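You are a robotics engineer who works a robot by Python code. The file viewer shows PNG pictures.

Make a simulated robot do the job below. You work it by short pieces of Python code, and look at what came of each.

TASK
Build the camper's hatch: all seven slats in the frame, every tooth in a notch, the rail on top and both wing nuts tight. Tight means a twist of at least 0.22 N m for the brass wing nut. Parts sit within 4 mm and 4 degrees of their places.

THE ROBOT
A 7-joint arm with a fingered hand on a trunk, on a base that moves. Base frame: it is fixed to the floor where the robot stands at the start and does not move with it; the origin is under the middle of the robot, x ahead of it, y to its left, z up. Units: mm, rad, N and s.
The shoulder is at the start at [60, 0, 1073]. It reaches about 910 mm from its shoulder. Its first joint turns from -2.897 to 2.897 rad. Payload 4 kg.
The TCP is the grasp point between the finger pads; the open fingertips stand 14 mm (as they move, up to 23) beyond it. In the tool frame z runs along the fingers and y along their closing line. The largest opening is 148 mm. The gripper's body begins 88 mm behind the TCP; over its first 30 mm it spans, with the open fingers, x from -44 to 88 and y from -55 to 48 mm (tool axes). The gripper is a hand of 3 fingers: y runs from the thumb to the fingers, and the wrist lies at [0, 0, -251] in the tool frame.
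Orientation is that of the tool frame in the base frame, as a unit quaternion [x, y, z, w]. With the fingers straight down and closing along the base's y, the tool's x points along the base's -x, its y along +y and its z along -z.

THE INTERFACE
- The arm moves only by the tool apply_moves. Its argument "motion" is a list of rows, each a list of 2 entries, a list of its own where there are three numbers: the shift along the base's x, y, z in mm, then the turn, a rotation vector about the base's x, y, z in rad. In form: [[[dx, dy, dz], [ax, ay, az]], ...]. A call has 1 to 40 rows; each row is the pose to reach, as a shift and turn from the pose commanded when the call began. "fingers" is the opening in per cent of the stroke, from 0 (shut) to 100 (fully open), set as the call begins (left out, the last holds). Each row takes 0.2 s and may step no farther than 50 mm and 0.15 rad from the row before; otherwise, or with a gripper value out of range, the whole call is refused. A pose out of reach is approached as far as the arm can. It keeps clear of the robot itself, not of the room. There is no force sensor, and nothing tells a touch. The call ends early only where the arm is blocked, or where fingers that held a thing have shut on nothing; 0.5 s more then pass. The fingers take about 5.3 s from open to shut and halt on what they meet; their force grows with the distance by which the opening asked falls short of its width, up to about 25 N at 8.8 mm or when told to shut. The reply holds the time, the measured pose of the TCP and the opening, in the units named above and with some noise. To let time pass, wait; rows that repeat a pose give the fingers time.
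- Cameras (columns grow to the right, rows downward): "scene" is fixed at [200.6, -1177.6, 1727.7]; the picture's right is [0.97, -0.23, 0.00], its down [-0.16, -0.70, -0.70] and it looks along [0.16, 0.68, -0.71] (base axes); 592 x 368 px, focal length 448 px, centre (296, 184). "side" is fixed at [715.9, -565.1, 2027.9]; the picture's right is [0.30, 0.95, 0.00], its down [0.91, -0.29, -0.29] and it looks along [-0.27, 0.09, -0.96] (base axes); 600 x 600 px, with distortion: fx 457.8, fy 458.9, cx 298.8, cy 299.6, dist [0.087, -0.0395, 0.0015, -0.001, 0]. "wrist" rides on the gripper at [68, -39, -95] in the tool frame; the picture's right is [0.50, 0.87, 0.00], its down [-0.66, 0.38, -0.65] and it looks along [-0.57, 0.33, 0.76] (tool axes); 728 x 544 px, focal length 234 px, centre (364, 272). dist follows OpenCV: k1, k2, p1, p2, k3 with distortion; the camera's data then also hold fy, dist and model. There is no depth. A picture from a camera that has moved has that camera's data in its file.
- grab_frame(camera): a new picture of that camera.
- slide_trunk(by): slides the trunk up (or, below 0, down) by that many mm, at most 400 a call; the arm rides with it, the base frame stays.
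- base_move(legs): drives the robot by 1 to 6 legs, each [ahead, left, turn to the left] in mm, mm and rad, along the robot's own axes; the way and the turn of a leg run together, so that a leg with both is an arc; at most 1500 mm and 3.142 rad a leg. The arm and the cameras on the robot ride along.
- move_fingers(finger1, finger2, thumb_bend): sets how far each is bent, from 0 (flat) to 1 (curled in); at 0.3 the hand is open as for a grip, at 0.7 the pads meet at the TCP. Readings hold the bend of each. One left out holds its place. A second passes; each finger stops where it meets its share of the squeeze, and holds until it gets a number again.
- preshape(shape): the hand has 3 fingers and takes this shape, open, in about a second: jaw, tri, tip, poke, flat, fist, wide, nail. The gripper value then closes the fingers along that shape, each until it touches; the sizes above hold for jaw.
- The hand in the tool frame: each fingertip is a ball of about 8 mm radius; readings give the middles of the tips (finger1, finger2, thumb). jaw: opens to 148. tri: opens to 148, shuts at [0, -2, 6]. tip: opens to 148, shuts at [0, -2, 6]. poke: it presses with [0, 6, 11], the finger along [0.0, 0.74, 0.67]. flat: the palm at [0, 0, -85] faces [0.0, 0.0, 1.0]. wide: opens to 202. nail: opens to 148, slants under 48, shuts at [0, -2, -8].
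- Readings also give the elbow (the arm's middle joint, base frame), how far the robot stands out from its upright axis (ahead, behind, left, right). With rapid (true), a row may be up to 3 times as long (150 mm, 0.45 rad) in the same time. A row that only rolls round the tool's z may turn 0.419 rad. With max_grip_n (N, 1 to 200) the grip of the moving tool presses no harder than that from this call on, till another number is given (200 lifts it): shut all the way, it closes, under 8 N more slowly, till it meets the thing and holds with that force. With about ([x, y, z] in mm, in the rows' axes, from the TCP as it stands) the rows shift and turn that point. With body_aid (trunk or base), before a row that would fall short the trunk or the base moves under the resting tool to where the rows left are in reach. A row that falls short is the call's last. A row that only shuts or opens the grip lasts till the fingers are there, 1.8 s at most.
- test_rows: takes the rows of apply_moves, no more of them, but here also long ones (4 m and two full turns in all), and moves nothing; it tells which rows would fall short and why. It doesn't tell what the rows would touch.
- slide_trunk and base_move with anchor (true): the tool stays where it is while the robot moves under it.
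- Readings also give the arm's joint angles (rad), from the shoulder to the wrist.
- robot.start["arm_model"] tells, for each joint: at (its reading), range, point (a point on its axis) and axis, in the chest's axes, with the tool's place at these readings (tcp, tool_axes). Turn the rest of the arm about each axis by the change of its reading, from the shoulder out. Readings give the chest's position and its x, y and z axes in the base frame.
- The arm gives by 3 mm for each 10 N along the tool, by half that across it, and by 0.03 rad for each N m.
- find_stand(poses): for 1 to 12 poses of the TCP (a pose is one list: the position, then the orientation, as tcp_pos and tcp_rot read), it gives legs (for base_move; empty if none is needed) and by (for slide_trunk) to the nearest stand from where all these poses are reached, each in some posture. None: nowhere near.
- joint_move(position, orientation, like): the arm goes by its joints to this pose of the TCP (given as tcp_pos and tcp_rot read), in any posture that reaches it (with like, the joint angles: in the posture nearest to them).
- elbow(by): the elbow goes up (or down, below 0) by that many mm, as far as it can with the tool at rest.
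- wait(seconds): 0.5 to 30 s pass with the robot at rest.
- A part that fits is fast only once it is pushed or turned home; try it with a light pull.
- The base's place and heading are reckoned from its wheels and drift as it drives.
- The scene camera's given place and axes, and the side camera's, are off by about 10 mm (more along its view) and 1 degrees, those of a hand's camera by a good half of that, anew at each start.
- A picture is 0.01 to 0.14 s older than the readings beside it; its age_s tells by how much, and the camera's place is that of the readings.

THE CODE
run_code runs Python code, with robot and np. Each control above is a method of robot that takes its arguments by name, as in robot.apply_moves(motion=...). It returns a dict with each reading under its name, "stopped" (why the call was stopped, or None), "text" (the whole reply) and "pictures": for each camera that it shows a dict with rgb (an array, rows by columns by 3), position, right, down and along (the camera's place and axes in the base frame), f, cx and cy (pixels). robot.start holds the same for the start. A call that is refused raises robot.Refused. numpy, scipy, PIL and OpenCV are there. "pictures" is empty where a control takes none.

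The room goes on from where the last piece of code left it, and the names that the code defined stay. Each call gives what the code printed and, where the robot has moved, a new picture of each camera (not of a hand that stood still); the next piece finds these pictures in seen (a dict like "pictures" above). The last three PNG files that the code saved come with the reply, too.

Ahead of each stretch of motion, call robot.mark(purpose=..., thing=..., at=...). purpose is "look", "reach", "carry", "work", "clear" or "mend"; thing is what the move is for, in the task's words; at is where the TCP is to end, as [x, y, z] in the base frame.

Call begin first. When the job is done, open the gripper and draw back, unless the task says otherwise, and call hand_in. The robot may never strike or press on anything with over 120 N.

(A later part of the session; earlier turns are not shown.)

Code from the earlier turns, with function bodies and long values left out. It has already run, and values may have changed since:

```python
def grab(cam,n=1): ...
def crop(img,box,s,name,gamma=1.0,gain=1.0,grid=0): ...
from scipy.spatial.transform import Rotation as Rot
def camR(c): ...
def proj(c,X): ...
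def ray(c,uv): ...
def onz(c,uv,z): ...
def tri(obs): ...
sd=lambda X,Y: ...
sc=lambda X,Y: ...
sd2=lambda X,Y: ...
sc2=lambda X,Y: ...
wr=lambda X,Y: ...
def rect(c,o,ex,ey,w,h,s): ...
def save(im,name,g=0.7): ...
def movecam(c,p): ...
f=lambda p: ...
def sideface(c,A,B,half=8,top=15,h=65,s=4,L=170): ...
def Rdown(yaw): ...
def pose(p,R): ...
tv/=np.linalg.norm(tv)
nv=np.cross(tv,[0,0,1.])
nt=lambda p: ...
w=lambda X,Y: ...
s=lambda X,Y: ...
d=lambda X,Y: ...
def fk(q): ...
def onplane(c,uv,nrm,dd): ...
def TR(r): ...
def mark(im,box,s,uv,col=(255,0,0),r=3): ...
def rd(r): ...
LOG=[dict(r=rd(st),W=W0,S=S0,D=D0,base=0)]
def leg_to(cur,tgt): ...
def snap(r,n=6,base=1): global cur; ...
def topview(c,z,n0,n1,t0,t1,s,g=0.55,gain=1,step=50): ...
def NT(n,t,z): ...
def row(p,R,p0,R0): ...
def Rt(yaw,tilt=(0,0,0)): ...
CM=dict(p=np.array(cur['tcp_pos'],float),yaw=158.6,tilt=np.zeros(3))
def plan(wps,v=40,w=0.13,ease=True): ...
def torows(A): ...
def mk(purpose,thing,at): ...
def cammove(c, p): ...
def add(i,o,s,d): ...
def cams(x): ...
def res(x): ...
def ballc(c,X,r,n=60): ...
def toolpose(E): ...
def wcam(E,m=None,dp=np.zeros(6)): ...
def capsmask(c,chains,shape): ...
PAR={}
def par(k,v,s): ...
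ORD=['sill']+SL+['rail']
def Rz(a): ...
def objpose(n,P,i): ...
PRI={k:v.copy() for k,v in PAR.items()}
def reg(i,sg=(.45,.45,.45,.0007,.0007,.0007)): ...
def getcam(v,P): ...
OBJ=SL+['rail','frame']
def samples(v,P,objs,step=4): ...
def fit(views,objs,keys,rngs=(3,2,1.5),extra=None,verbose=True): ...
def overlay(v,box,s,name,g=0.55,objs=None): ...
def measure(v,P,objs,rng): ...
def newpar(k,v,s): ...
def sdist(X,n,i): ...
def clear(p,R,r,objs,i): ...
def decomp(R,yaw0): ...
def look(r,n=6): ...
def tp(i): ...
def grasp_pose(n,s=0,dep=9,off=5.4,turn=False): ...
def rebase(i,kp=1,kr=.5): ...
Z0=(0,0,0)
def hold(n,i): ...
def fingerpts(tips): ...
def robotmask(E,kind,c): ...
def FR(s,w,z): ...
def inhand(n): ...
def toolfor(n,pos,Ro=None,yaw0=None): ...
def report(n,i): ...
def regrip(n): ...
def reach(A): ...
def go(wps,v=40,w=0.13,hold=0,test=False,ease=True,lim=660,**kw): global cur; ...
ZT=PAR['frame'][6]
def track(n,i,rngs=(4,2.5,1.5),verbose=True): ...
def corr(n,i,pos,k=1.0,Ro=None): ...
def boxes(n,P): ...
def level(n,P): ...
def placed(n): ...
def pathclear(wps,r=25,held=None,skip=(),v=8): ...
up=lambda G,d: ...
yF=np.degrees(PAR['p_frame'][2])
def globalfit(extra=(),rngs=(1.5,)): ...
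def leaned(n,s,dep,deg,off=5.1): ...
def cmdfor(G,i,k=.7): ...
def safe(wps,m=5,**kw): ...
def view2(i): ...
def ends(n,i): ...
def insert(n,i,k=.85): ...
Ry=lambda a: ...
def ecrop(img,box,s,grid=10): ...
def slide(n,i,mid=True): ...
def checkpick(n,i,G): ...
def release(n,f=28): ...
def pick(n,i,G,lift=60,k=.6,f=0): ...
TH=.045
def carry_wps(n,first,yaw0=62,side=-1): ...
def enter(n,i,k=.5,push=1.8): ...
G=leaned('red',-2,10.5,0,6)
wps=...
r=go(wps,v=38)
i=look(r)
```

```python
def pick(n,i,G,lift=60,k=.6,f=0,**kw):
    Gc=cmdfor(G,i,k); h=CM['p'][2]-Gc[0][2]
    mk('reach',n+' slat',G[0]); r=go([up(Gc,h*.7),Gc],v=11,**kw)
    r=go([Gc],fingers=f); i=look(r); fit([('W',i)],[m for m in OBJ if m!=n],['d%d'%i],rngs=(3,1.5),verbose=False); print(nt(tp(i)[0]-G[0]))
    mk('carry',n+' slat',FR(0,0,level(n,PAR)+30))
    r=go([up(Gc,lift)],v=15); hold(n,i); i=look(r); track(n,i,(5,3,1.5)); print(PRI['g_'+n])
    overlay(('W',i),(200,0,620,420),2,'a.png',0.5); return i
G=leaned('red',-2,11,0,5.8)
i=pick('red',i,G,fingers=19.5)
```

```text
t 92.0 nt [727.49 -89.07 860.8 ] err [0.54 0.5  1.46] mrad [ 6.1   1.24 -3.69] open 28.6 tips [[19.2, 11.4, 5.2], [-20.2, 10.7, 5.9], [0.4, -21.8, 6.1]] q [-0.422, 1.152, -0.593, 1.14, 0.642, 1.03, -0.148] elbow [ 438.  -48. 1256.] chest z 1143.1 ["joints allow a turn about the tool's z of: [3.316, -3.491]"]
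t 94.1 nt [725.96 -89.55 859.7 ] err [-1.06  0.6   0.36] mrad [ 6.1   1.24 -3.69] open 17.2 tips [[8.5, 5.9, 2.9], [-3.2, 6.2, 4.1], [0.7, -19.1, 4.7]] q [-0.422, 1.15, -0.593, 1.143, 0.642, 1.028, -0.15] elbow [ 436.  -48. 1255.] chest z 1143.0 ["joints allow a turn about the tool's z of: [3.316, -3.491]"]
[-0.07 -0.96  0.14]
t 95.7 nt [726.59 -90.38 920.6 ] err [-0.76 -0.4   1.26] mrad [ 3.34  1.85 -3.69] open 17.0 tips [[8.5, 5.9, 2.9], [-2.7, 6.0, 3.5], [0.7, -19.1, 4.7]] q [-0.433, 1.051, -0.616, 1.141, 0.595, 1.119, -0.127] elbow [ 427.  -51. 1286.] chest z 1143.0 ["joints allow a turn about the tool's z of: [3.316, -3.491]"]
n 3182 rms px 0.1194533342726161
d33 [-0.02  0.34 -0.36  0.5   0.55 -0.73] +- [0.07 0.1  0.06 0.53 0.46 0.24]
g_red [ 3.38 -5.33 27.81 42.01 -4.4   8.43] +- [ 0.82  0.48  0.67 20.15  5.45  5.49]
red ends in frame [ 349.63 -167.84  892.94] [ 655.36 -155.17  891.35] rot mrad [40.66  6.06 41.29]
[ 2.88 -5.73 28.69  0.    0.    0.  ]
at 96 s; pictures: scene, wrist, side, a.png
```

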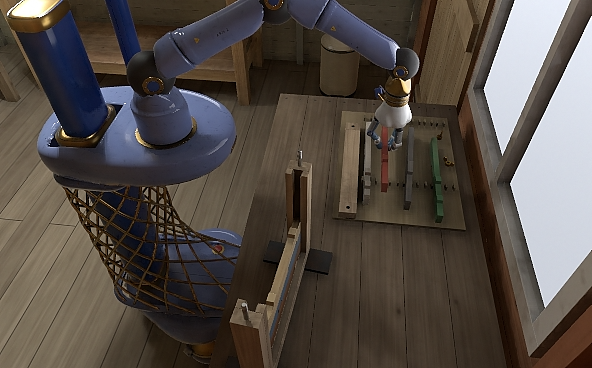

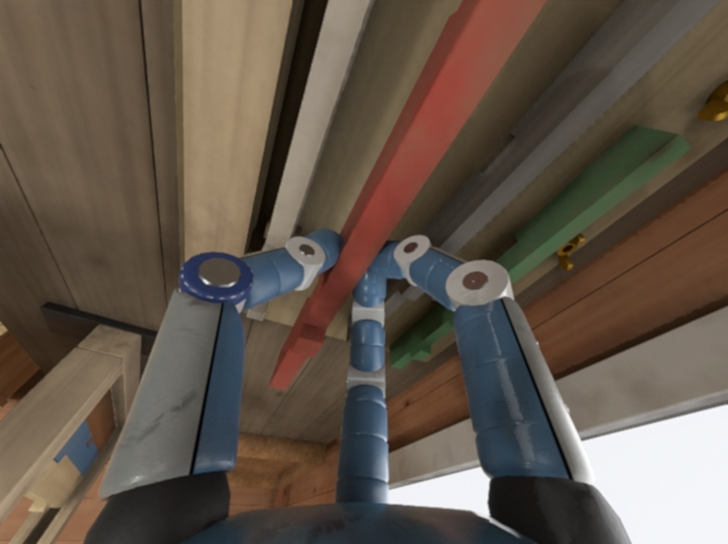

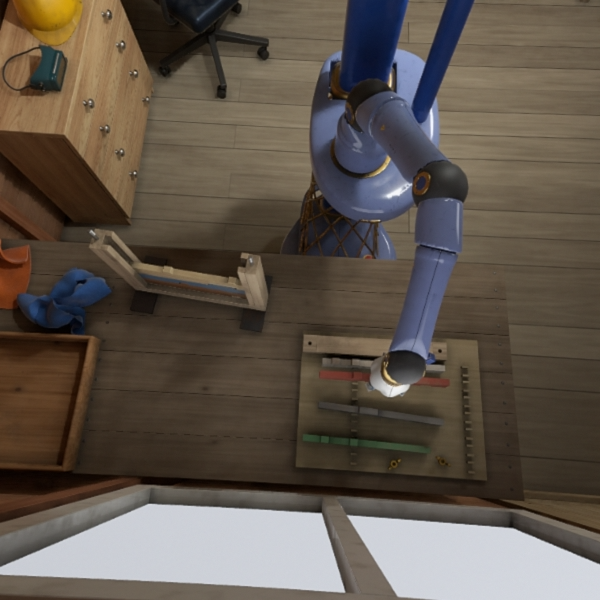

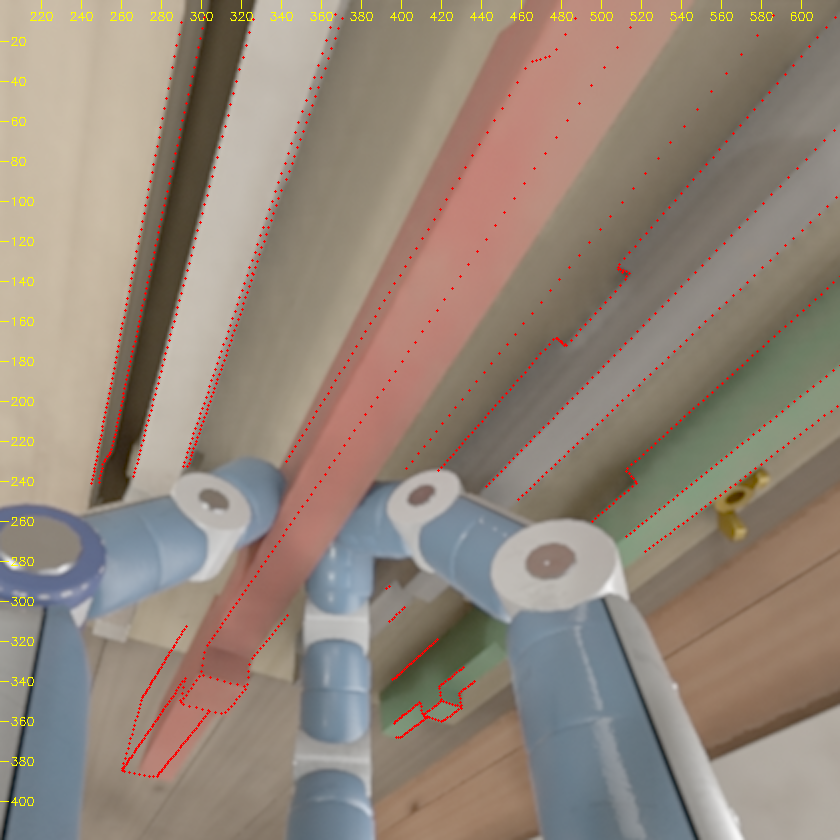

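```python
def support(n,i):
    c,S=samples(('W',i),PAR,[n]); s=[q for q in S if q['n']==n][0]; M=measure(('W',i),PAR,[n],1.0)
    return (M[0]['w']**2).sum()/np.minimum(1,s['ln']/4).sum() if M else 0
def track(n,i,rngs=(4,2.5,1.5),verbose=True,starts=None):
    k=LOG[i]['state'][n]; g0=PAR[k].copy(); best=(-1,None); piv=np.array([0,-5,4.])
    st_=starts or [(0,0,0),(0,0,-.06),(0,0,.06),(0,.07,0),(0,-.07,0),(0,0,-.12),(0,0,.12),(.12,0,0),(-.12,0,0),(0,.14,0),(0,-.14,0)]
    for d in st_:
        Q=Rot.from_rotvec(d); PAR[k]=np.r_[piv+Q.apply(g0[:3]-piv),(Q*Rot.from_rotvec(g0[3:])).as_rotvec()]
        fit([('W',i),('S',i),('D',i)],[n],[k],rngs=(7,4,2),verbose=False); s=support(n,i)
        if s>best[0]: best=(s,PAR[k].copy())
        if s>.36: break
    PAR[k]=best[1]
    fit([('W',i),('S',i),('D',i)],OBJ,['d%d'%i,k],rngs=(2.5,1.5),verbose=verbose); print('support',round(support(n,i),2)); report(n,i)
print([round(support(n_,a),2) for n_,a in (('brown',7),('brown',9),('blue',16),('blue',17),('pine',26),('pine',27),('red',i))])
track('red',i); overlay(('W',i),(200,0,620,420),2,'a.png',0.5)
```

```text
[np.float64(0.59), np.float64(0.65), np.float64(0.9), np.float64(0.63), np.float64(0.74), np.float64(0.74), np.float64(0.14)]
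n 3304 rms px 0.11177250931989087
d33 [-0.03  0.34 -0.36  0.52  0.49 -0.72] +- [0.07 0.1  0.06 0.53 0.46 0.24]
g_red [  3.86  -6.71  27.53 -26.    -2.96 -57.6 ] +- [0.23 0.06 0.19 2.28 2.2  0.74]
support 0.77
red ends in frame [ 350.77 -176.46  893.11] [ 655.02 -143.74  891.74] rot mrad [-27.47   2.99 107.2 ]
at 96 s; pictures: a.png
```

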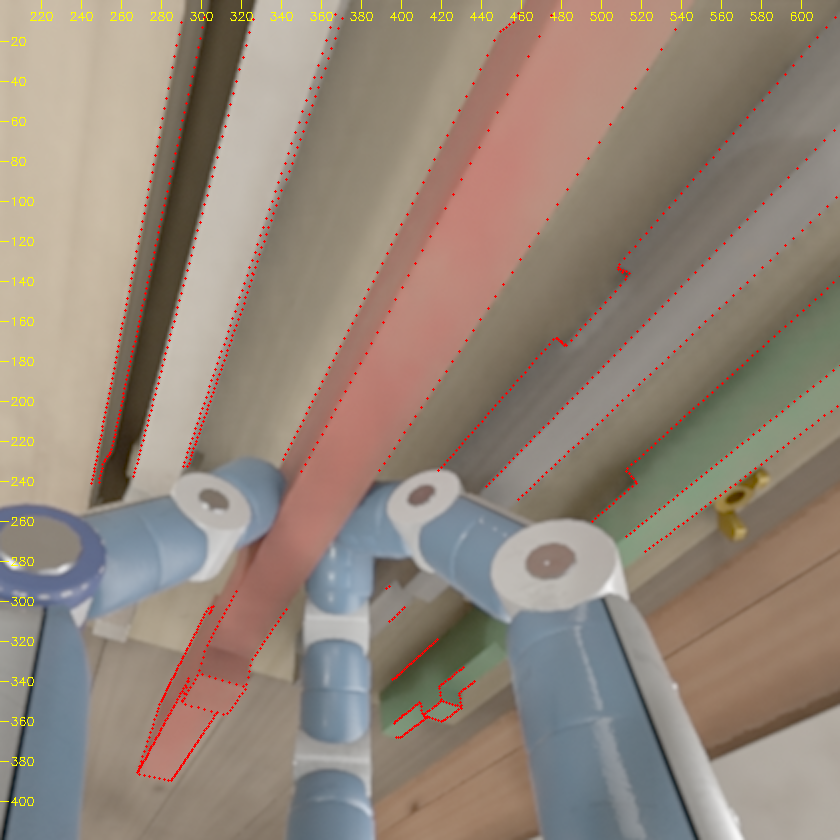

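```python
def hover_ok(n,i):
    A,B=ends(n,i)
    if support(n,i)<.42 or max(abs(A[1]),abs(B[1]))>5 or B[2]<ZT+2: view2(i); raise RuntimeError('hover off')
def enter(n,i,k=.5,push=1.8):
    zl=level(n,PAR); A,B=ends(n,i)
    wps=[corr(n,i,FR(-2,0,ZT+10),k,Ry(TH))] if max(abs(A[1]),abs(B[1]))>1.5 else []
    wps+=[corr(n,i,FR(-2,0,ZT+3),k,Ry(TH)),corr(n,i,FR(push,0,ZT+1),k,Ry(TH*.85)),corr(n,i,FR(push-.3,0,ZT-6),k,Ry(0)),corr(n,i,FR(.3,0,ZT-11),k),corr(n,i,FR(0,0,max(ZT-24,zl+10)),k)]
    r=go(wps,v=3.5,w=.016); regrip(n); i=look(r,6); track(n,i,(6,3,1.5),False); view2(i)
    A,B=ends(n,i)
    if abs(A[2]-B[2])>16 or max(A[2],B[2])>ZT-12: raise RuntimeError('not in')
    return i
wps=carry_wps('red',[(NT(680,-170,1060),None,None)])
safe(wps,held='red',r=16)
r=go(wps,v=32,w=.1); regrip('red'); i=look(r,8); track('red',i); hover_ok('red',i)
i=enter('red',i); i=slide('red',i,mid=False)
```

```text
clear {'white': (31.8, 0.01), 'frame': (7.2, 1.0), 'stud1': (11.6, 0.99), 'stud-1': (8.3, 0.99)} reach 637.8
19 reach 636.0 every row is in reach
fingertips at the last pose, as now bent (base frame): [[281.0, -711.0, 1156.0], [276.0, -720.0, 1156.0], [256.0, -705.0, 1156.0]]
t 100.6 nt [ 510.78 -573.65 1158.5 ] err [ 1.84 -2.61 -1.17] mrad [-0.07  1.88 -5.54] open 17.0 tips [[8.5, 5.9, 2.9], [-2.7, 6.0, 3.5], [0.7, -19.1, 4.7]] q [0.436, 0.764, -0.815, 0.955, 0.482, 1.587, -0.895] elbow [ 351. -290. 1368.] chest z 1142.1 ["joints allow a turn about the tool's z of: [4.189, -2.269]"]
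n 3026 rms px 0.13941938507436638
d34 [0. 0. 0. 0. 0. 0.] +- [0.23 0.36 0.36 0.66 0.59 0.6 ]
g_red_34 [  3.86  -6.71  27.53 -26.    -2.96 -57.6 ] +- [0.64 0.18 0.51 5.62 3.88 1.59]
support 0.4
red ends in frame [-156.51   -2.88 1138.1 ] [ 149.18   -4.22 1124.34] rot mrad [ 2.05 44.97 -4.41]
Traceback (most recent call last):
  File "code48", line 15, in <module>
    r=go(wps,v=32,w=.1); regrip('red'); i=look(r,8); track('red',i); hover_ok('red',i)
                                                                     ~~~~~~~~^^^^^^^^^
  File "code48", line 4, in hover_ok
    if support(n,i)<.42 or max(abs(A[1]),abs(B[1]))>5 or B[2]<ZT+2: view2(i); raise RuntimeError('hover off')
                                                                              ^^^^^^^^^^^^^^^^^^^^^^^^^^^^^^^
RuntimeError: hover off
at 101 s; pictures: scene, wrist, side, a.png
```

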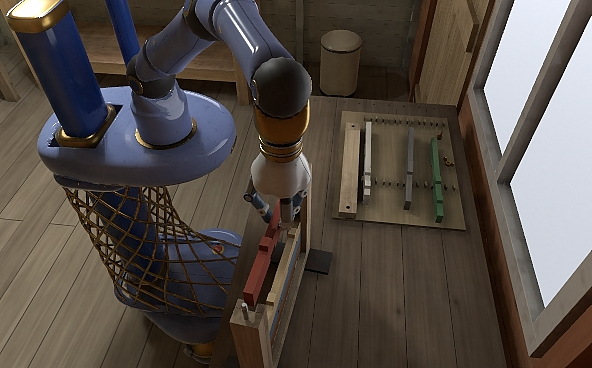

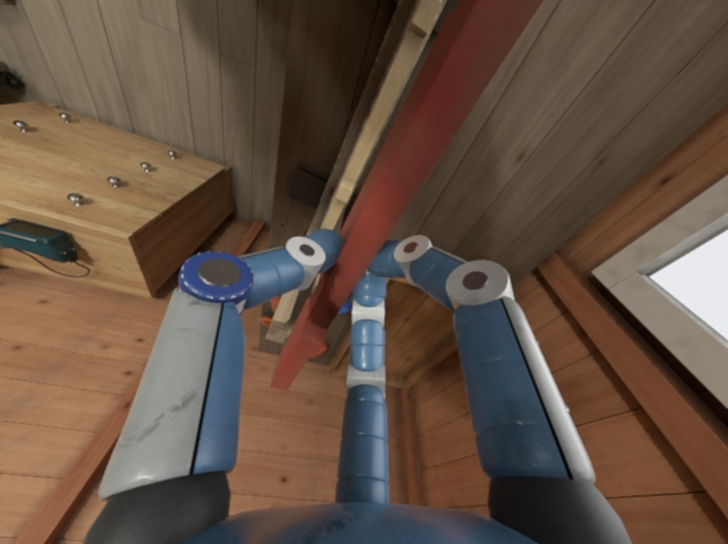

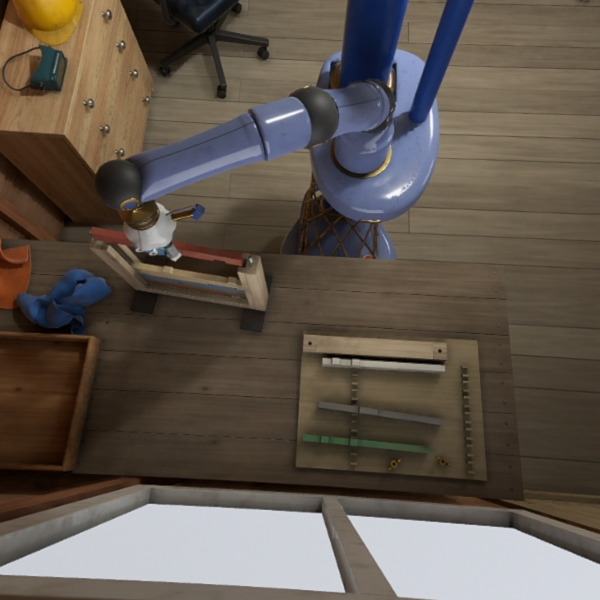

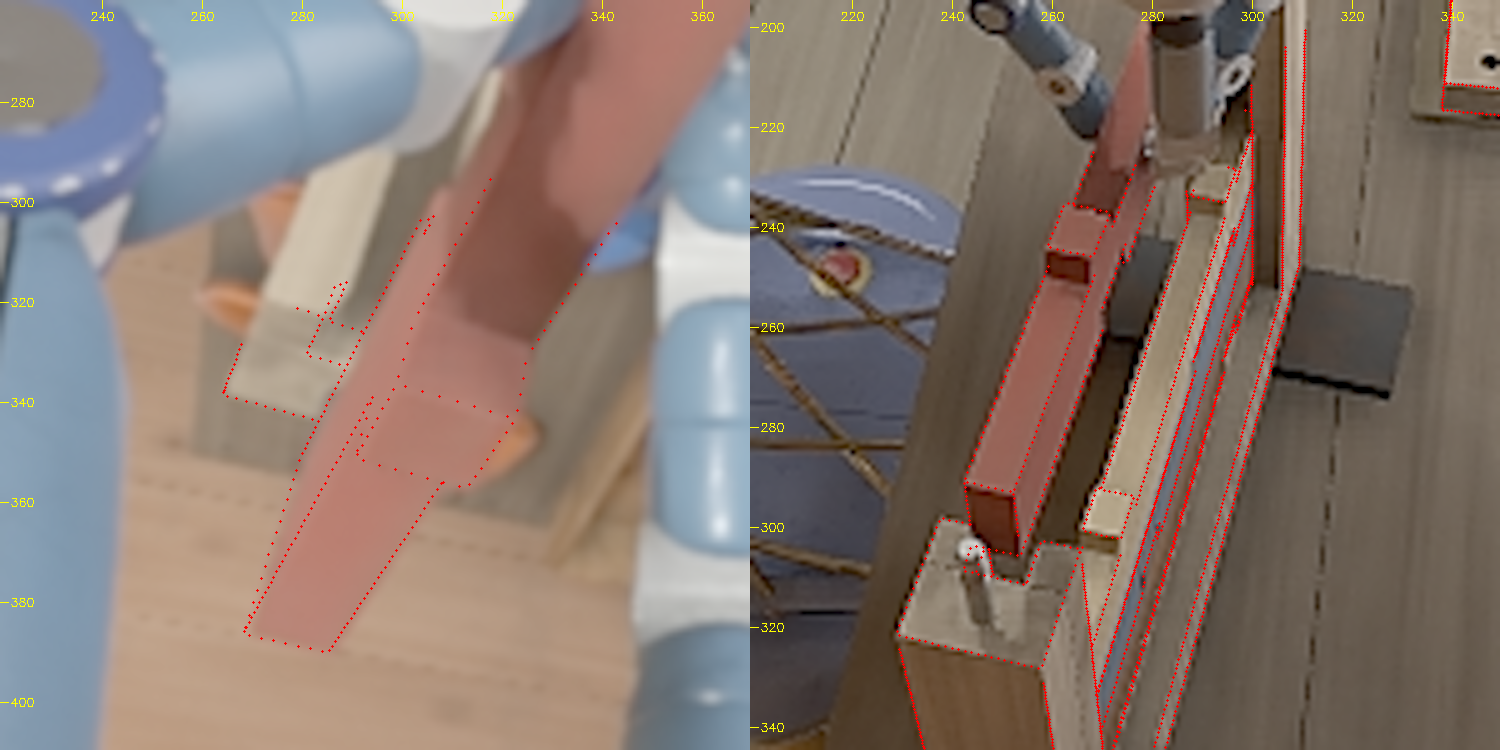

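```python
import scipy.optimize as _so
def least_squares(f,x0,**kw):
    x0=np.array(x0,float); s=_so.least_squares(lambda d:f(x0+d),np.zeros(len(x0)),**kw); s.x=s.x+x0; return s
track('red',i); hover_ok('red',i)
i=enter('red',i,k=.6); i=slide('red',i,mid=False)
```

```text
n 3021 rms px 0.11909227006480215
d34 [-0.54 -0.36  0.15 -0.39 -0.17 -0.15] +- [0.18 0.27 0.26 0.65 0.54 0.57]
g_red_34 [  3.64  -6.82  27.   -31.31  -1.2  -65.25] +- [0.3  0.07 0.25 3.03 2.24 0.73]
support 0.53
red ends in frame [-157.28   -3.61 1138.57] [ 148.43   -2.67 1125.25] rot mrad [-3.51 43.53  3.16]
t 103.8 nt [ 505.82 -569.33 1121.5 ] err [-0.27  0.03  0.06] mrad [ 1.61  0.79 -1.28] open 16.7 tips [[8.5, 5.9, 2.9], [-2.7, 6.0, 3.5], [0.7, -19.1, 4.7]] q [0.433, 0.773, -0.787, 1.054, 0.494, 1.518, -0.918] elbow [ 354. -289. 1364.] chest z 1142.1 ["joints allow a turn about the tool's z of: [4.189, -2.269]"]
support 0.4
red ends in frame [-151.47    0.44 1092.45] [ 154.48    0.34 1097.98] rot mrad [ -0.   -18.09  -0.32]
t 106.4 nt [ 507.07 -571.21 1003.2 ] err [ 0.4  -0.69  2.18] mrad [ 0.62  1.56 -3.81] open 16.6 tips [[7.6, 6.4, 3.0], [-2.7, 6.0, 3.5], [0.7, -19.1, 4.7]] q [0.394, 0.867, -0.75, 1.288, 0.55, 1.215, -0.977] elbow [ 377. -289. 1344.] chest z 1145.0 ["joints allow a turn about the tool's z of: [4.189, -2.793]"]
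support 0.63
red ends in frame [-153.15    0.19  977.32] [152.85   0.2  977.8 ] rot mrad [ 1.5  -1.58  0.01]
level 975.4897367541269
at 106 s; pictures: scene, wrist, side, a.png
```

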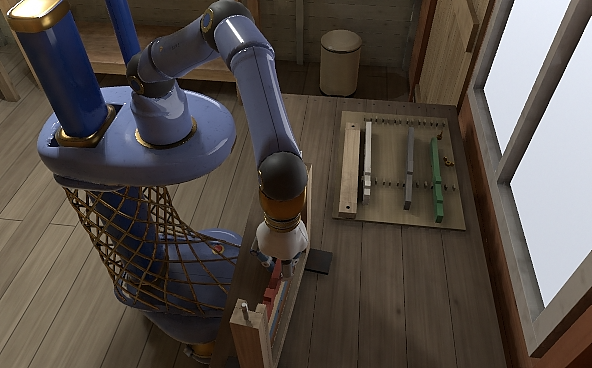

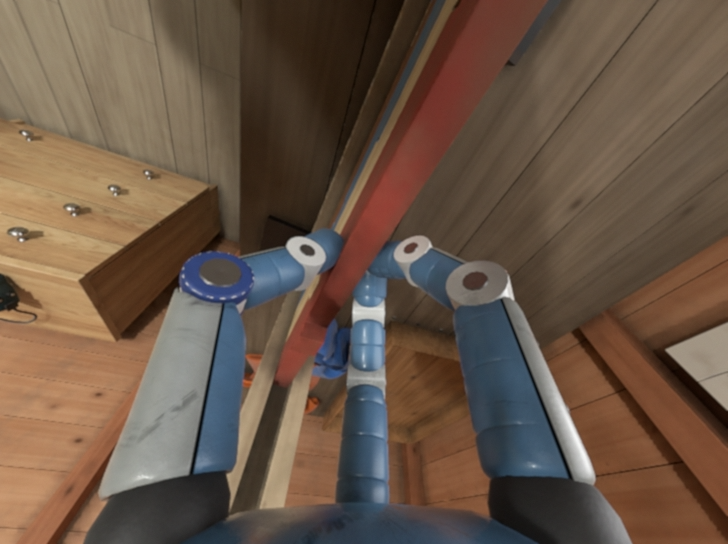

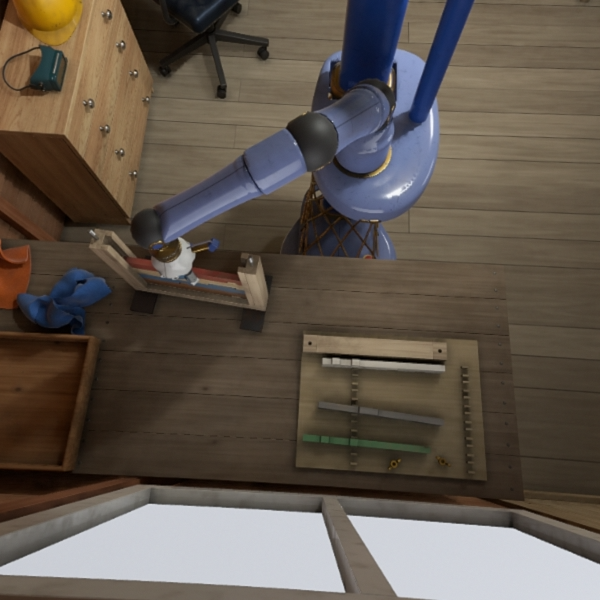

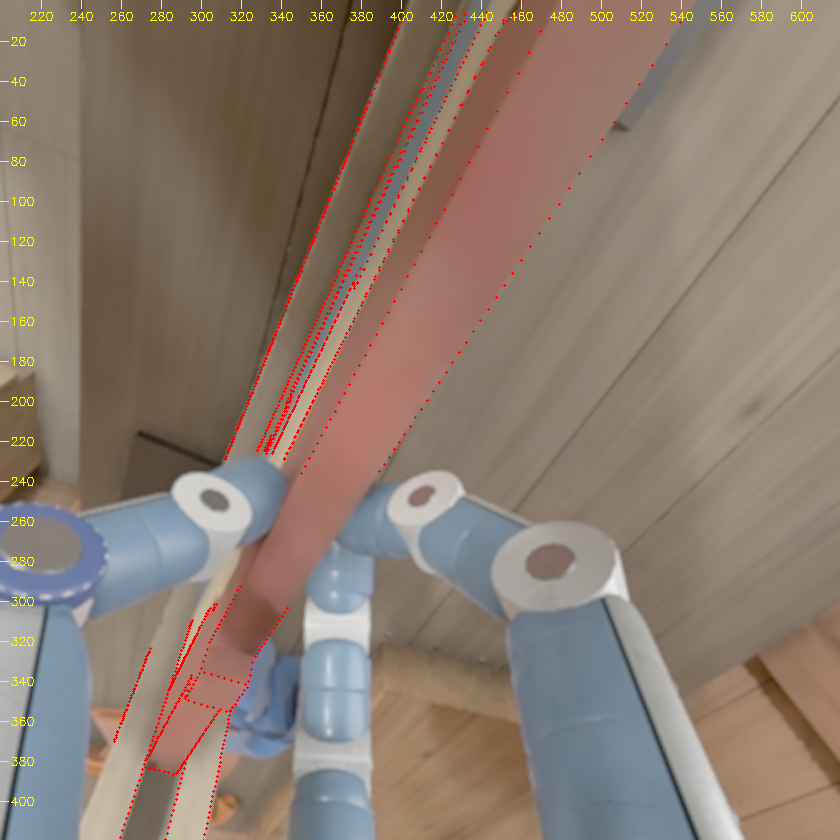

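```python
def level(n,P): return P['frame'][5]+P['strip'][0]+.4+sum(P['h_'+k][0]+.5 for k in ORD[1:ORD.index(n)])
def rolled(n,s,dep,deg,off=5.1):
    # thumb on the robot's side, wrist leaning toward the robot
    pb,Rb=objpose(n,PAR,len(LOG)-1); c=pb+Rb@[s,0,PAR['h_'+n][0]-dep]; ex=Rb[:,0]*np.sign(Rb[:,0]@tv); y=np.degrees(np.arctan2(ex[1],ex[0])); tl=-np.radians(deg)*ex
    return (c-Rt(y,tl)@[0,-off,6],y,tl)
G=rolled('grey',2,15,4.5,5.8); print(nt(G[0]),Rt(*G[1:])[:,2]@nv)
r=release('red',26)
wps=[(CM['p']+[0,0,40],None,None),(FR(25,-85,1060),yF,Z0),(FR(160,-140,1045),yF,Z0),(NT(730,-230,985),G[1],G[2]*.7),up(G,65),up(G,42)]
safe(wps+[G],m=2,r=27)
mk('reach','grey slat',G[0])
r=go(wps,v=38); i=look(r); checkpick('grey',i,G); overlay(('S',i),(210,135,350,368),4,'b.png',0.6)
```

```text
[802.34 -88.25 857.8 ] 0.07818265489907934
t 107.9 nt [ 507.15 -570.86 1000.5 ] err [ 0.6  -0.39 -0.52] mrad [ 3.16  5.29 -2.87] open 39.6 tips [[22.8, 13.2, 6.0], [-23.8, 13.9, 6.0], [0.1, -27.4, 6.1]] q [0.393, 0.869, -0.749, 1.293, 0.55, 1.21, -0.976] elbow [ 379. -289. 1341.] chest z 1144.9 ["joints allow a turn about the tool's z of: [4.189, -2.793]"]
clear {'pine': (18.8, 0.01), 'red': (3.3, 0.01), 'grey': (3.9, 0.98), 'green': (32.5, 1.0)} reach 650.7
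21 reach 651.0 every row is in reach
fingertips at the last pose, as now bent (base frame): [[742.0, -353.0, 853.0], [721.0, -395.0, 853.0], [695.0, -356.0, 850.0]]
t 112.6 nt [801.98 -87.21 901.1 ] err [0.03 1.1  1.3 ] mrad [ 1.14  2.85 -1.25] open 39.5 tips [[22.8, 13.2, 6.0], [-23.0, 13.7, 6.1], [0.1, -27.4, 6.1]] q [-0.29, 1.302, -0.597, 0.628, 0.595, 1.237, 0.016] elbow [ 464.  -85. 1203.] chest z 1143.1 ["joints allow a turn about the tool's z of: [2.967, -3.142]"]
n 3362 rms px 0.11651913060338359
d37 [ 0.3  -0.78 -0.77  0.17 -0.47 -0.72] +- [0.07 0.08 0.05 0.46 0.4  0.22]
p_grey_37 [  714.9   -362.92 -2017.12] +- [0.13 0.24 0.69]
moved [0.06 0.28 0.  ]
[-0.02  0.11 42.44] -0.14308940670343873 [ 0.73  1.52 -0.  ]
at 113 s; pictures: scene, wrist, side, a.png, b.png
```

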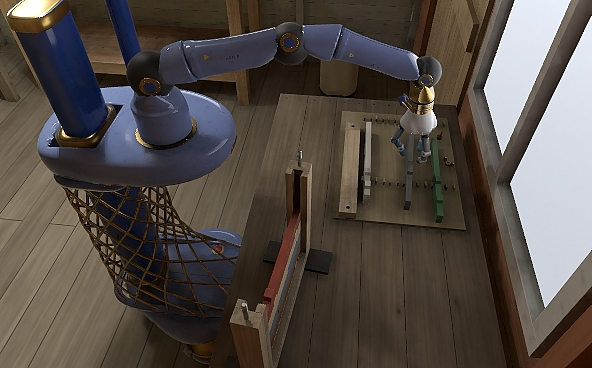

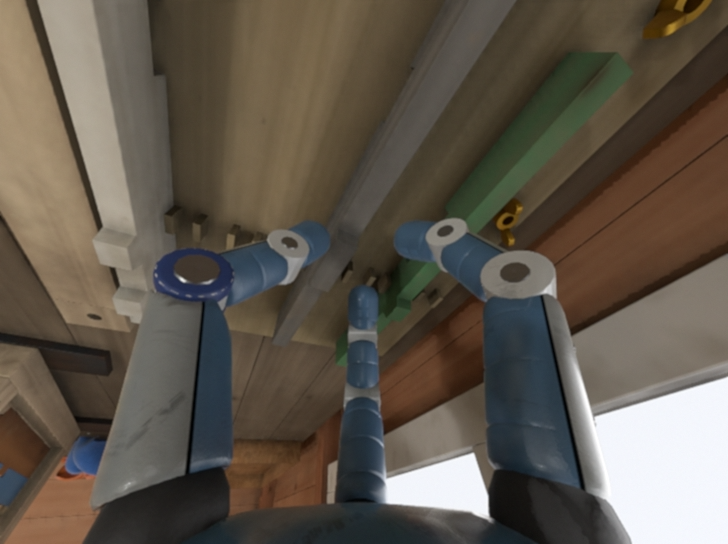

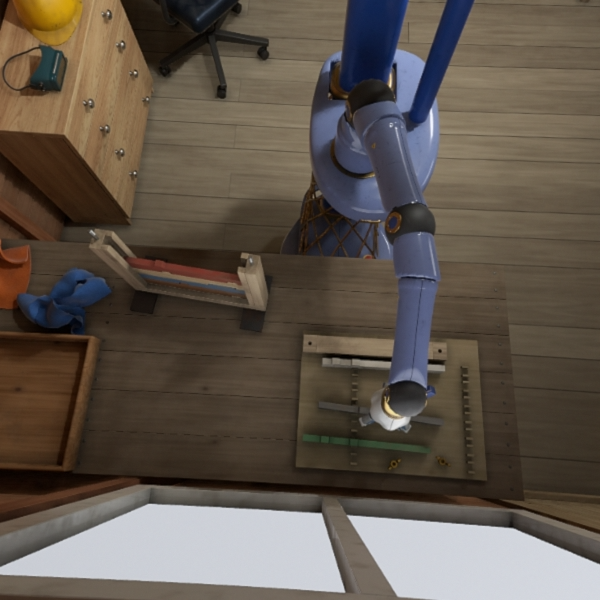

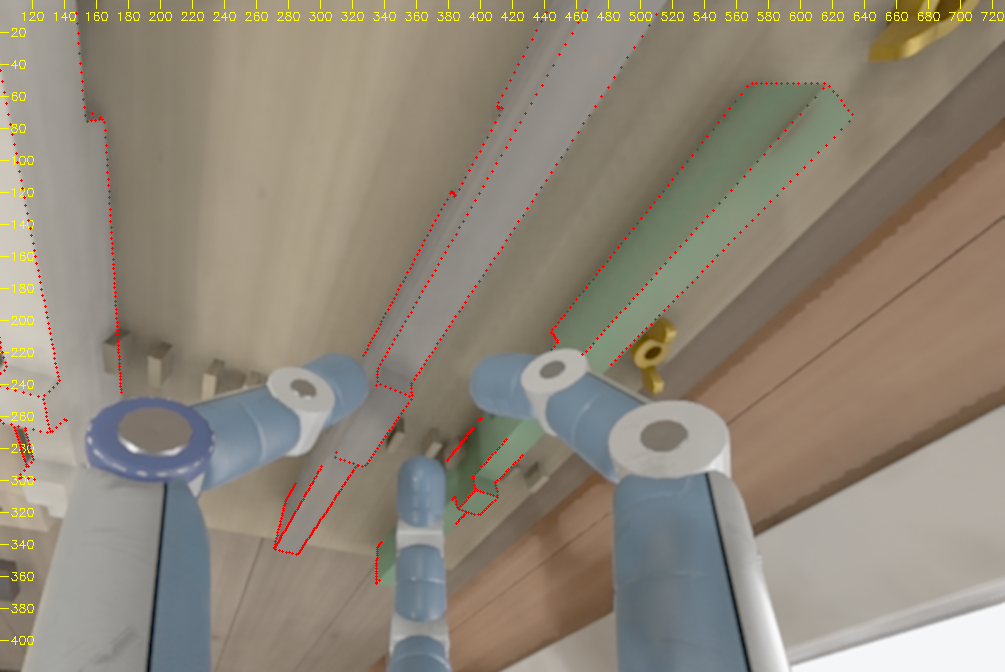

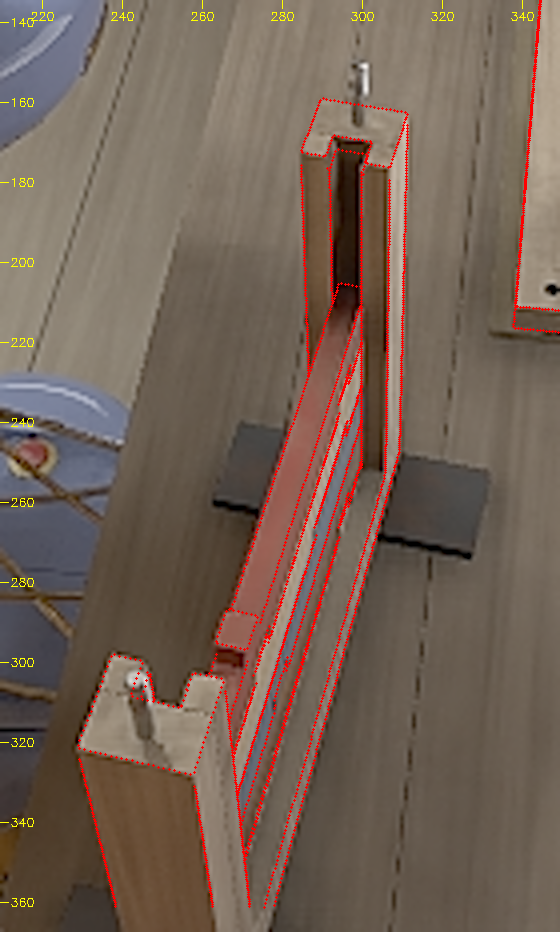

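```python
i=pick('grey',i,G)
```

```text
t 114.3 nt [801.73 -87.41 857.1 ] err [-0.25  1.06 -0.44] mrad [ 1.68  3.71 -2.75] open 39.5 tips [[22.8, 13.2, 6.0], [-23.0, 13.7, 6.1], [0.1, -27.4, 6.1]] q [-0.284, 1.367, -0.578, 0.623, 0.599, 1.173, 0.017] elbow [ 466.  -85. 1180.] chest z 1143.1 ["joints allow a turn about the tool's z of: [2.967, -3.142]"]
t 116.7 nt [801.43 -87.74 856.9 ] err [-0.65  0.86 -0.64] mrad [ 3.37  4.77 -2.71] open 16.6 tips [[8.3, 4.9, 2.3], [-1.6, 4.8, 4.4], [-0.4, -19.1, 6.1]] q [-0.283, 1.368, -0.578, 0.623, 0.599, 1.175, 0.017] elbow [ 466.  -85. 1180.] chest z 1143.1 ["joints allow a turn about the tool's z of: [2.967, -3.142]"]
[-0.77  0.02 -0.49]
t 118.2 nt [803.12 -87.96 919.  ] err [0.85 0.06 1.46] mrad [-0.01  2.64 -2.79] open 16.8 tips [[8.3, 4.9, 2.3], [-1.9, 5.9, 4.0], [-0.4, -19.1, 6.1]] q [-0.298, 1.283, -0.644, 0.623, 0.63, 1.272, 0.007] elbow [ 461.  -79. 1212.] chest z 1143.0 ["joints allow a turn about the tool's z of: [2.967, -3.142]"]
n 3353 rms px 0.11664294380465087
d39 [-0.41  0.37 -1.58  0.5  -0.25 -0.59] +- [0.07 0.08 0.06 0.47 0.4  0.21]
g_grey [  2.81  -7.61  25.29 -78.93   7.61 -57.93] +- [0.2  0.07 0.23 2.12 2.05 0.69]
support 0.76
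grey ends in frame [ 665.12 -220.97  892.34] [ 360.61 -251.13  892.31] rot mrad [    6.33  -124.6  -3040.39]
[ 2.3  -6.59 25.84  0.    0.    0.  ]
at 118 s; pictures: scene, wrist, side, a.png
```

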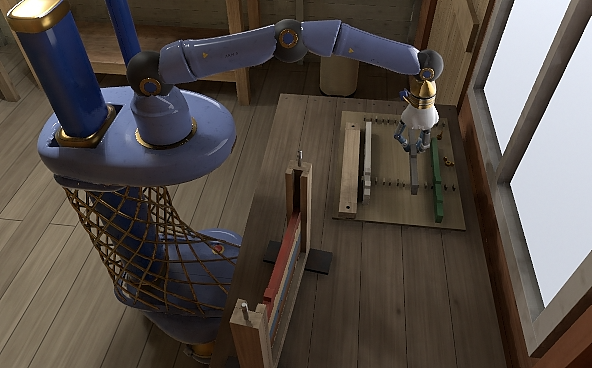

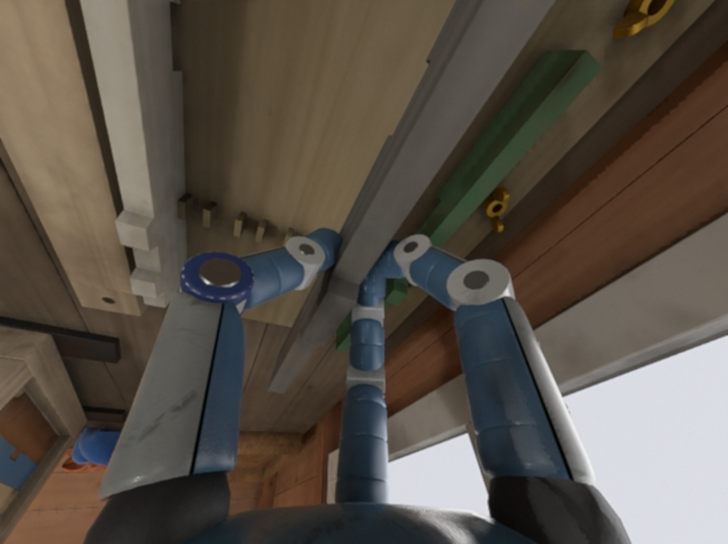

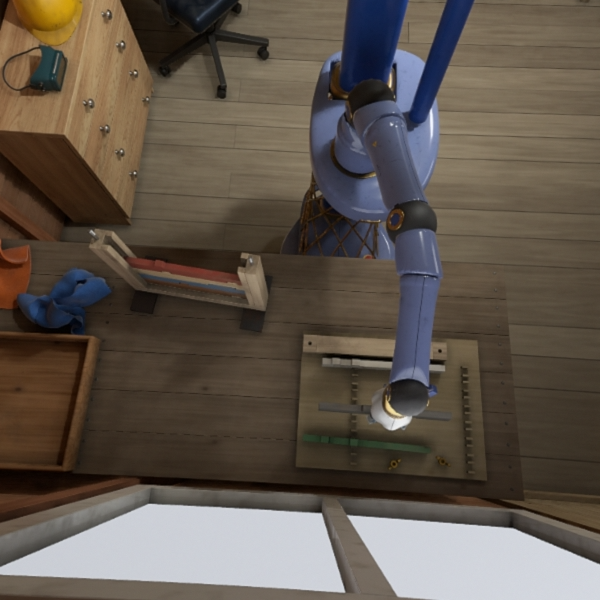

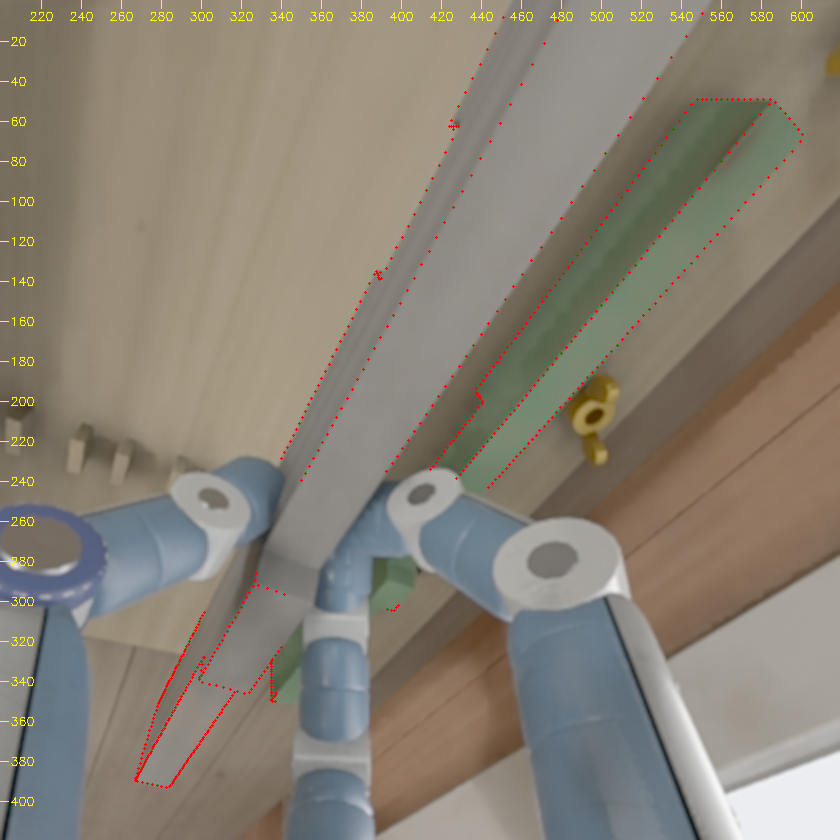

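```python
wps=carry_wps('grey',[(NT(735,-110,1020),25,G[2]*.4),(NT(640,-210,1140),-65,Z0)],yaw0=-118)
safe(wps,held='grey',r=16)
r=go(wps,v=32,w=.135); regrip('grey'); i=look(r,8); track('grey',i); view2(i); hover_ok('grey',i)
```

```text
clear {'stud1': (12.2, 0.99), 'frame': (7.2, 1.0), 'stud-1': (8.3, 0.99)} reach 647.6
32 reach 646.0 would fall short: row 29, 30, 31, 32 (row 29: joint 6, 7 at its end (1 is at the shoulder); short by 32.0 mm and 0.0 rad; another posture of the arm reaches the last pose; with body_aid the robot looks for a place from which the rows are in reach)
fingertips at the last pose, as now bent (base frame): [[254.0, -706.0, 1156.0], [258.0, -697.0, 1154.0], [279.0, -712.0, 1153.0]]
Traceback (most recent call last):
  File "code52", line 3, in <module>
    safe(wps,held='grey',r=16)
    ~~~~^^^^^^^^^^^^^^^^^^^^^^
  File "code33", line 6, in safe
    if not ok or any(d<m for d,_ in res.values()): raise RuntimeError('path not safe')
                                                   ^^^^^^^^^^^^^^^^^^^^^^^^^^^^^^^^^^^
RuntimeError: path not safe
at 118 s; pictures: scene, wrist, side
```

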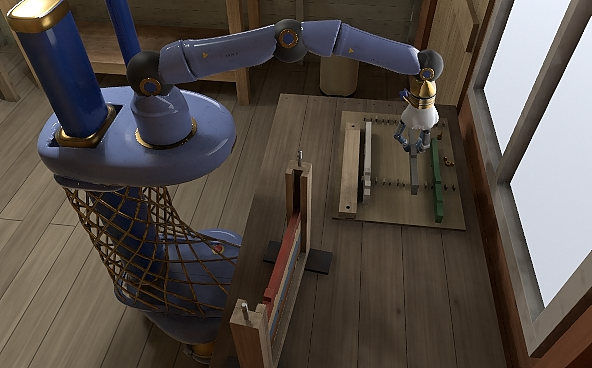

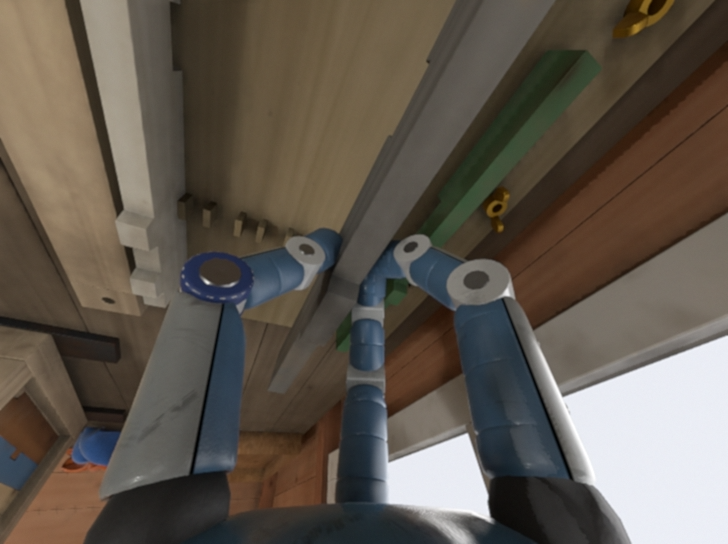

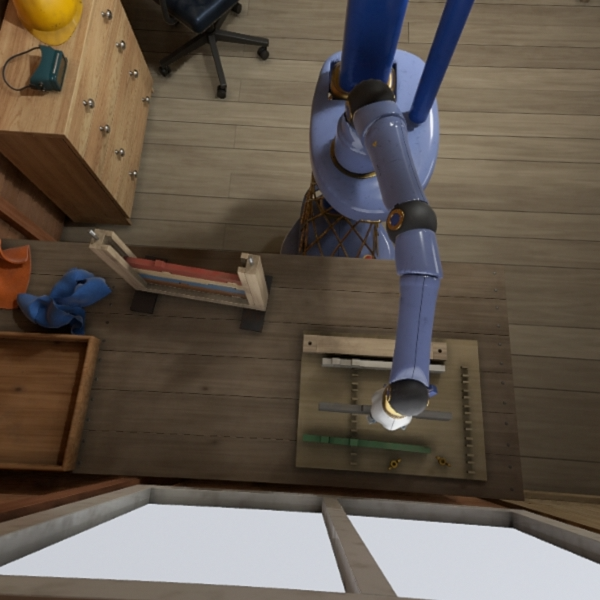

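```python
print([(nt(w_[0]),round(w_[1]),w_[2]) for w_ in wps])
def simq(wps):
    # rough preview of the joints by least-norm steps
    A=plan(wps,10,.04,False); q=np.array(cur['joint angles']); Cc=np.array(cur['chest axes']).T; out=[]
    for a in A:
        pt=Cc.T@(a[:3]-cur['chest position']); Rg=Cc.T@Rt(a[3],a[4:])
        for it in range(6):
            p,R,Pp,J=fk(q); e=np.r_[(pt-p)/1000,Rot.from_matrix(Rg@R.T).as_rotvec()]; Jm=np.vstack([np.cross(J,p-Pp).T/1000,J.T]); q=q+Jm.T@np.linalg.solve(Jm@Jm.T+1e-5*np.eye(6),e)
        out.append(q)
    return np.array(out)
print(simq(wps)[::10])
cands={'a':[(NT(690,-130,1030),45,G[2]*.4),(NT(590,-270,1200),-30,Z0)],
'b':[(NT(680,-110,1020),40,Z0),(NT(580,-190,1120),-50,Z0)],
'c':[(NT(690,-130,1030),55,Z0),(NT(590,-300,1205),-10,Z0),(NT(560,-400,1205),-80,Z0)]}
for k_,c_ in cands.items():
    w_=carry_wps('grey',c_,yaw0=-118); print(k_); pathclear(w_,16,'grey'); go(w_,test=True); print(simq(w_)[-1],simq(w_).max(0))
```

```text
[(array([ 735., -110., 1020.]), 25, array([-0.01, -0.03,  0.  ])), (array([ 640., -210., 1140.]), -65, (0, 0, 0)), (array([ 566.04, -443.52, 1167.3 ]), -121, array([-0.04,  0.02,  0.  ])), (array([ 518.09, -562.54, 1164.3 ]), -121, array([-0.04,  0.02,  0.  ])), (array([ 494.4 , -562.63, 1157.3 ]), -121, array([-0.04,  0.02,  0.  ]))]
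[[-0.31  1.26 -0.65  0.67  0.63  1.27  0.03]
 [-0.41  1.05 -0.74  0.95  0.65  1.29  0.32]
 [-0.49  0.93 -0.84  1.11  0.66  1.33  0.64]
 [-0.54  0.85 -0.95  1.19  0.68  1.39  0.97]
 [-0.57  0.81 -1.06  1.24  0.69  1.45  1.3 ]
 [-0.59  0.78 -1.17  1.29  0.71  1.5   1.6 ]
 [-0.59  0.76 -1.29  1.36  0.72  1.54  1.87]
 [-0.48  0.78 -1.37  1.36  0.75  1.57  2.1 ]
 [-0.26  0.82 -1.4   1.29  0.79  1.61  2.25]
 [ 0.03  0.87 -1.34  1.14  0.83  1.65  2.19]
 [ 0.24  0.89 -1.3   1.08  0.84  1.65  2.05]]
a
clear {'stud1': (12.2, 0.99), 'frame': (7.2, 1.0), 'stud-1': (8.3, 0.99)} reach 645.8
33 reach 640.0 would fall short: row 30, 31, 32, 33 (row 30: joint 6, 7 at its end (1 is at the shoulder); short by 31.0 mm and 0.0 rad; another posture of the arm reaches the last pose; with body_aid the robot looks for a place from which the rows are in reach)
fingertips at the last pose, as now bent (base frame): [[254.0, -706.0, 1156.0], [258.0, -697.0, 1154.0], [279.0, -712.0, 1153.0]]
[ 0.21  0.9  -1.37  1.13  0.88  1.65  2.  ] [ 0.25  1.24 -0.65  1.44  0.91  1.71  2.22]
b
clear {'frame': (7.2, 1.0), 'stud1': (12.2, 0.99), 'stud-1': (8.3, 0.99)} reach 645.9
33 reach 640.0 would fall short: row 30, 31, 32, 33 (row 30: joint 6, 7 at its end (1 is at the shoulder); short by 35.0 mm and 0.0 rad; another posture of the arm reaches the last pose; with body_aid the robot looks for a place from which the rows are in reach)
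fingertips at the last pose, as now bent (base frame): [[254.0, -706.0, 1156.0], [258.0, -697.0, 1154.0], [279.0, -712.0, 1153.0]]
[ 0.22  0.89 -1.35  1.13  0.86  1.65  2.  ] [ 0.26  1.24 -0.65  1.66  0.89  1.71  2.23]
c
clear {'stud1': (12.2, 0.99), 'frame': (7.2, 1.0), 'stud-1': (8.3, 0.99)} reach 646.4
35 reach 641.0 would fall short: row 32, 33, 34, 35 (row 32: joint 6, 7 at its end (1 is at the shoulder); short by 30.0 mm and 0.0 rad; another posture of the arm reaches the last pose; with body_aid the robot looks for a place from which the rows are in reach)
fingertips at the last pose, as now bent (base frame): [[254.0, -706.0, 1156.0], [258.0, -697.0, 1154.0], [279.0, -712.0, 1153.0]]
[ 0.21  0.91 -1.38  1.13  0.89  1.66  1.99] [ 0.25  1.24 -0.64  1.42  0.92  1.72  2.21]
at 118 s; pictures: scene, wrist, side
```

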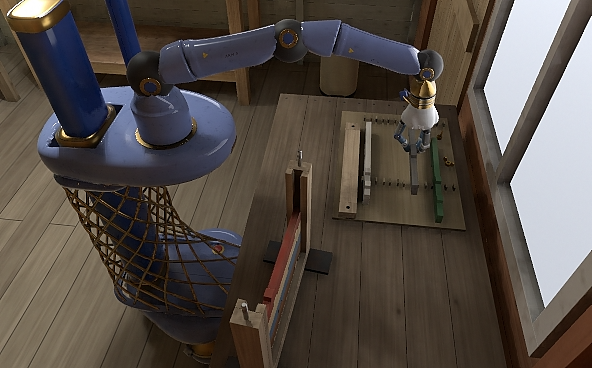

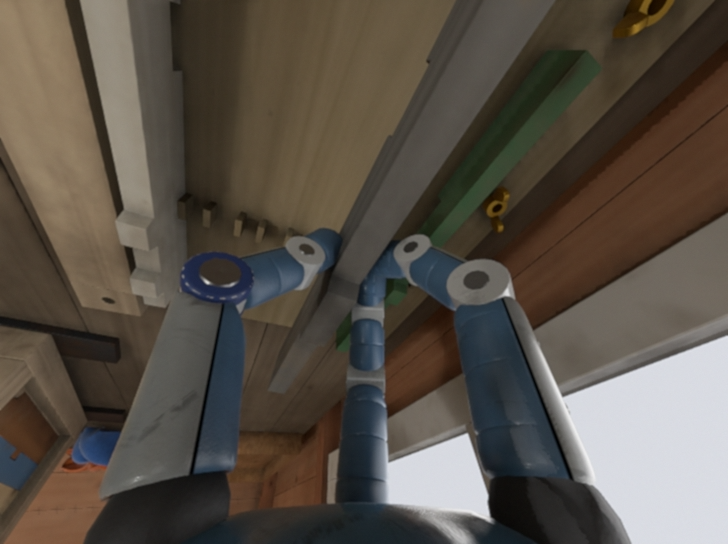

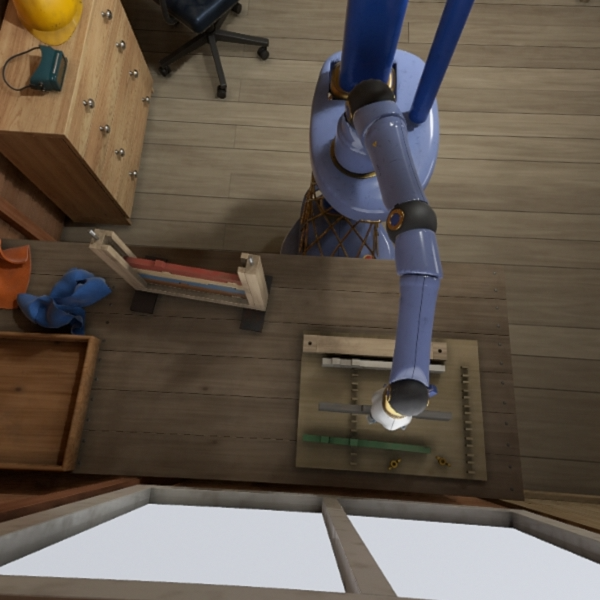

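```python
def torows(A):
    R0=Rt(CM['yaw'],CM['tilt']); rows=[row(a[:3],Rt(a[3],a[4:]),CM['p'],R0) for a in A]; pv=np.zeros(3)
    for r_ in rows:
        v=np.array(r_[1]); n_=np.linalg.norm(v)
        if n_>1e-6:
            v2=v*(1-2*np.pi/n_)
            if np.linalg.norm(v2-pv)<np.linalg.norm(v-pv): v=v2
        r_[1]=[float(x) for x in v]; pv=v
    return rows
safe(wps,held='grey',r=16)
r=go(wps,v=32,w=.135); regrip('grey'); i=look(r,8); track('grey',i); view2(i); hover_ok('grey',i)
```

```text
clear {'stud1': (12.2, 0.99), 'frame': (7.2, 1.0), 'stud-1': (8.3, 0.99)} reach 647.6
32 reach 646.0 every row is in reach
fingertips at the last pose, as now bent (base frame): [[254.0, -706.0, 1156.0], [258.0, -697.0, 1154.0], [279.0, -712.0, 1153.0]]
t 125.3 nt [ 494.32 -562.14 1156.1 ] err [ 0.11  0.48 -1.2 ] mrad [-5.64 -0.5  -3.6 ] open 16.8 tips [[6.6, 4.4, 1.4], [-3.3, 5.1, 4.3], [-0.4, -19.1, 6.1]] q [0.209, 0.873, -1.325, 1.148, 0.833, 1.621, 2.012] elbow [ 388. -247. 1352.] chest z 1143.0 ["joints allow a turn about the tool's z of: [1.047, -5.411]"]
n 3283 rms px 0.13443918480304062
d40 [-0.4   0.75  0.61  1.14  0.31  0.59] +- [0.16 0.2  0.29 0.55 0.49 0.39]
g_grey_40 [  2.85  -8.1   25.06 -71.73  21.41 -19.12] +- [0.19 0.07 0.22 2.38 2.74 0.82]
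support 0.68
grey ends in frame [-153.44    5.74 1141.48] [ 151.71   -6.47 1122.19] rot mrad [ -9.05  63.27 -39.65]
Traceback (most recent call last):
  File "code54", line 12, in <module>
    r=go(wps,v=32,w=.135); regrip('grey'); i=look(r,8); track('grey',i); view2(i); hover_ok('grey',i)
                                                                                   ~~~~~~~~^^^^^^^^^^
  File "code48", line 4, in hover_ok
    if support(n,i)<.42 or max(abs(A[1]),abs(B[1]))>5 or B[2]<ZT+2: view2(i); raise RuntimeError('hover off')
                                                                              ^^^^^^^^^^^^^^^^^^^^^^^^^^^^^^^
RuntimeError: hover off
at 125 s; pictures: scene, wrist, side, a.png
```

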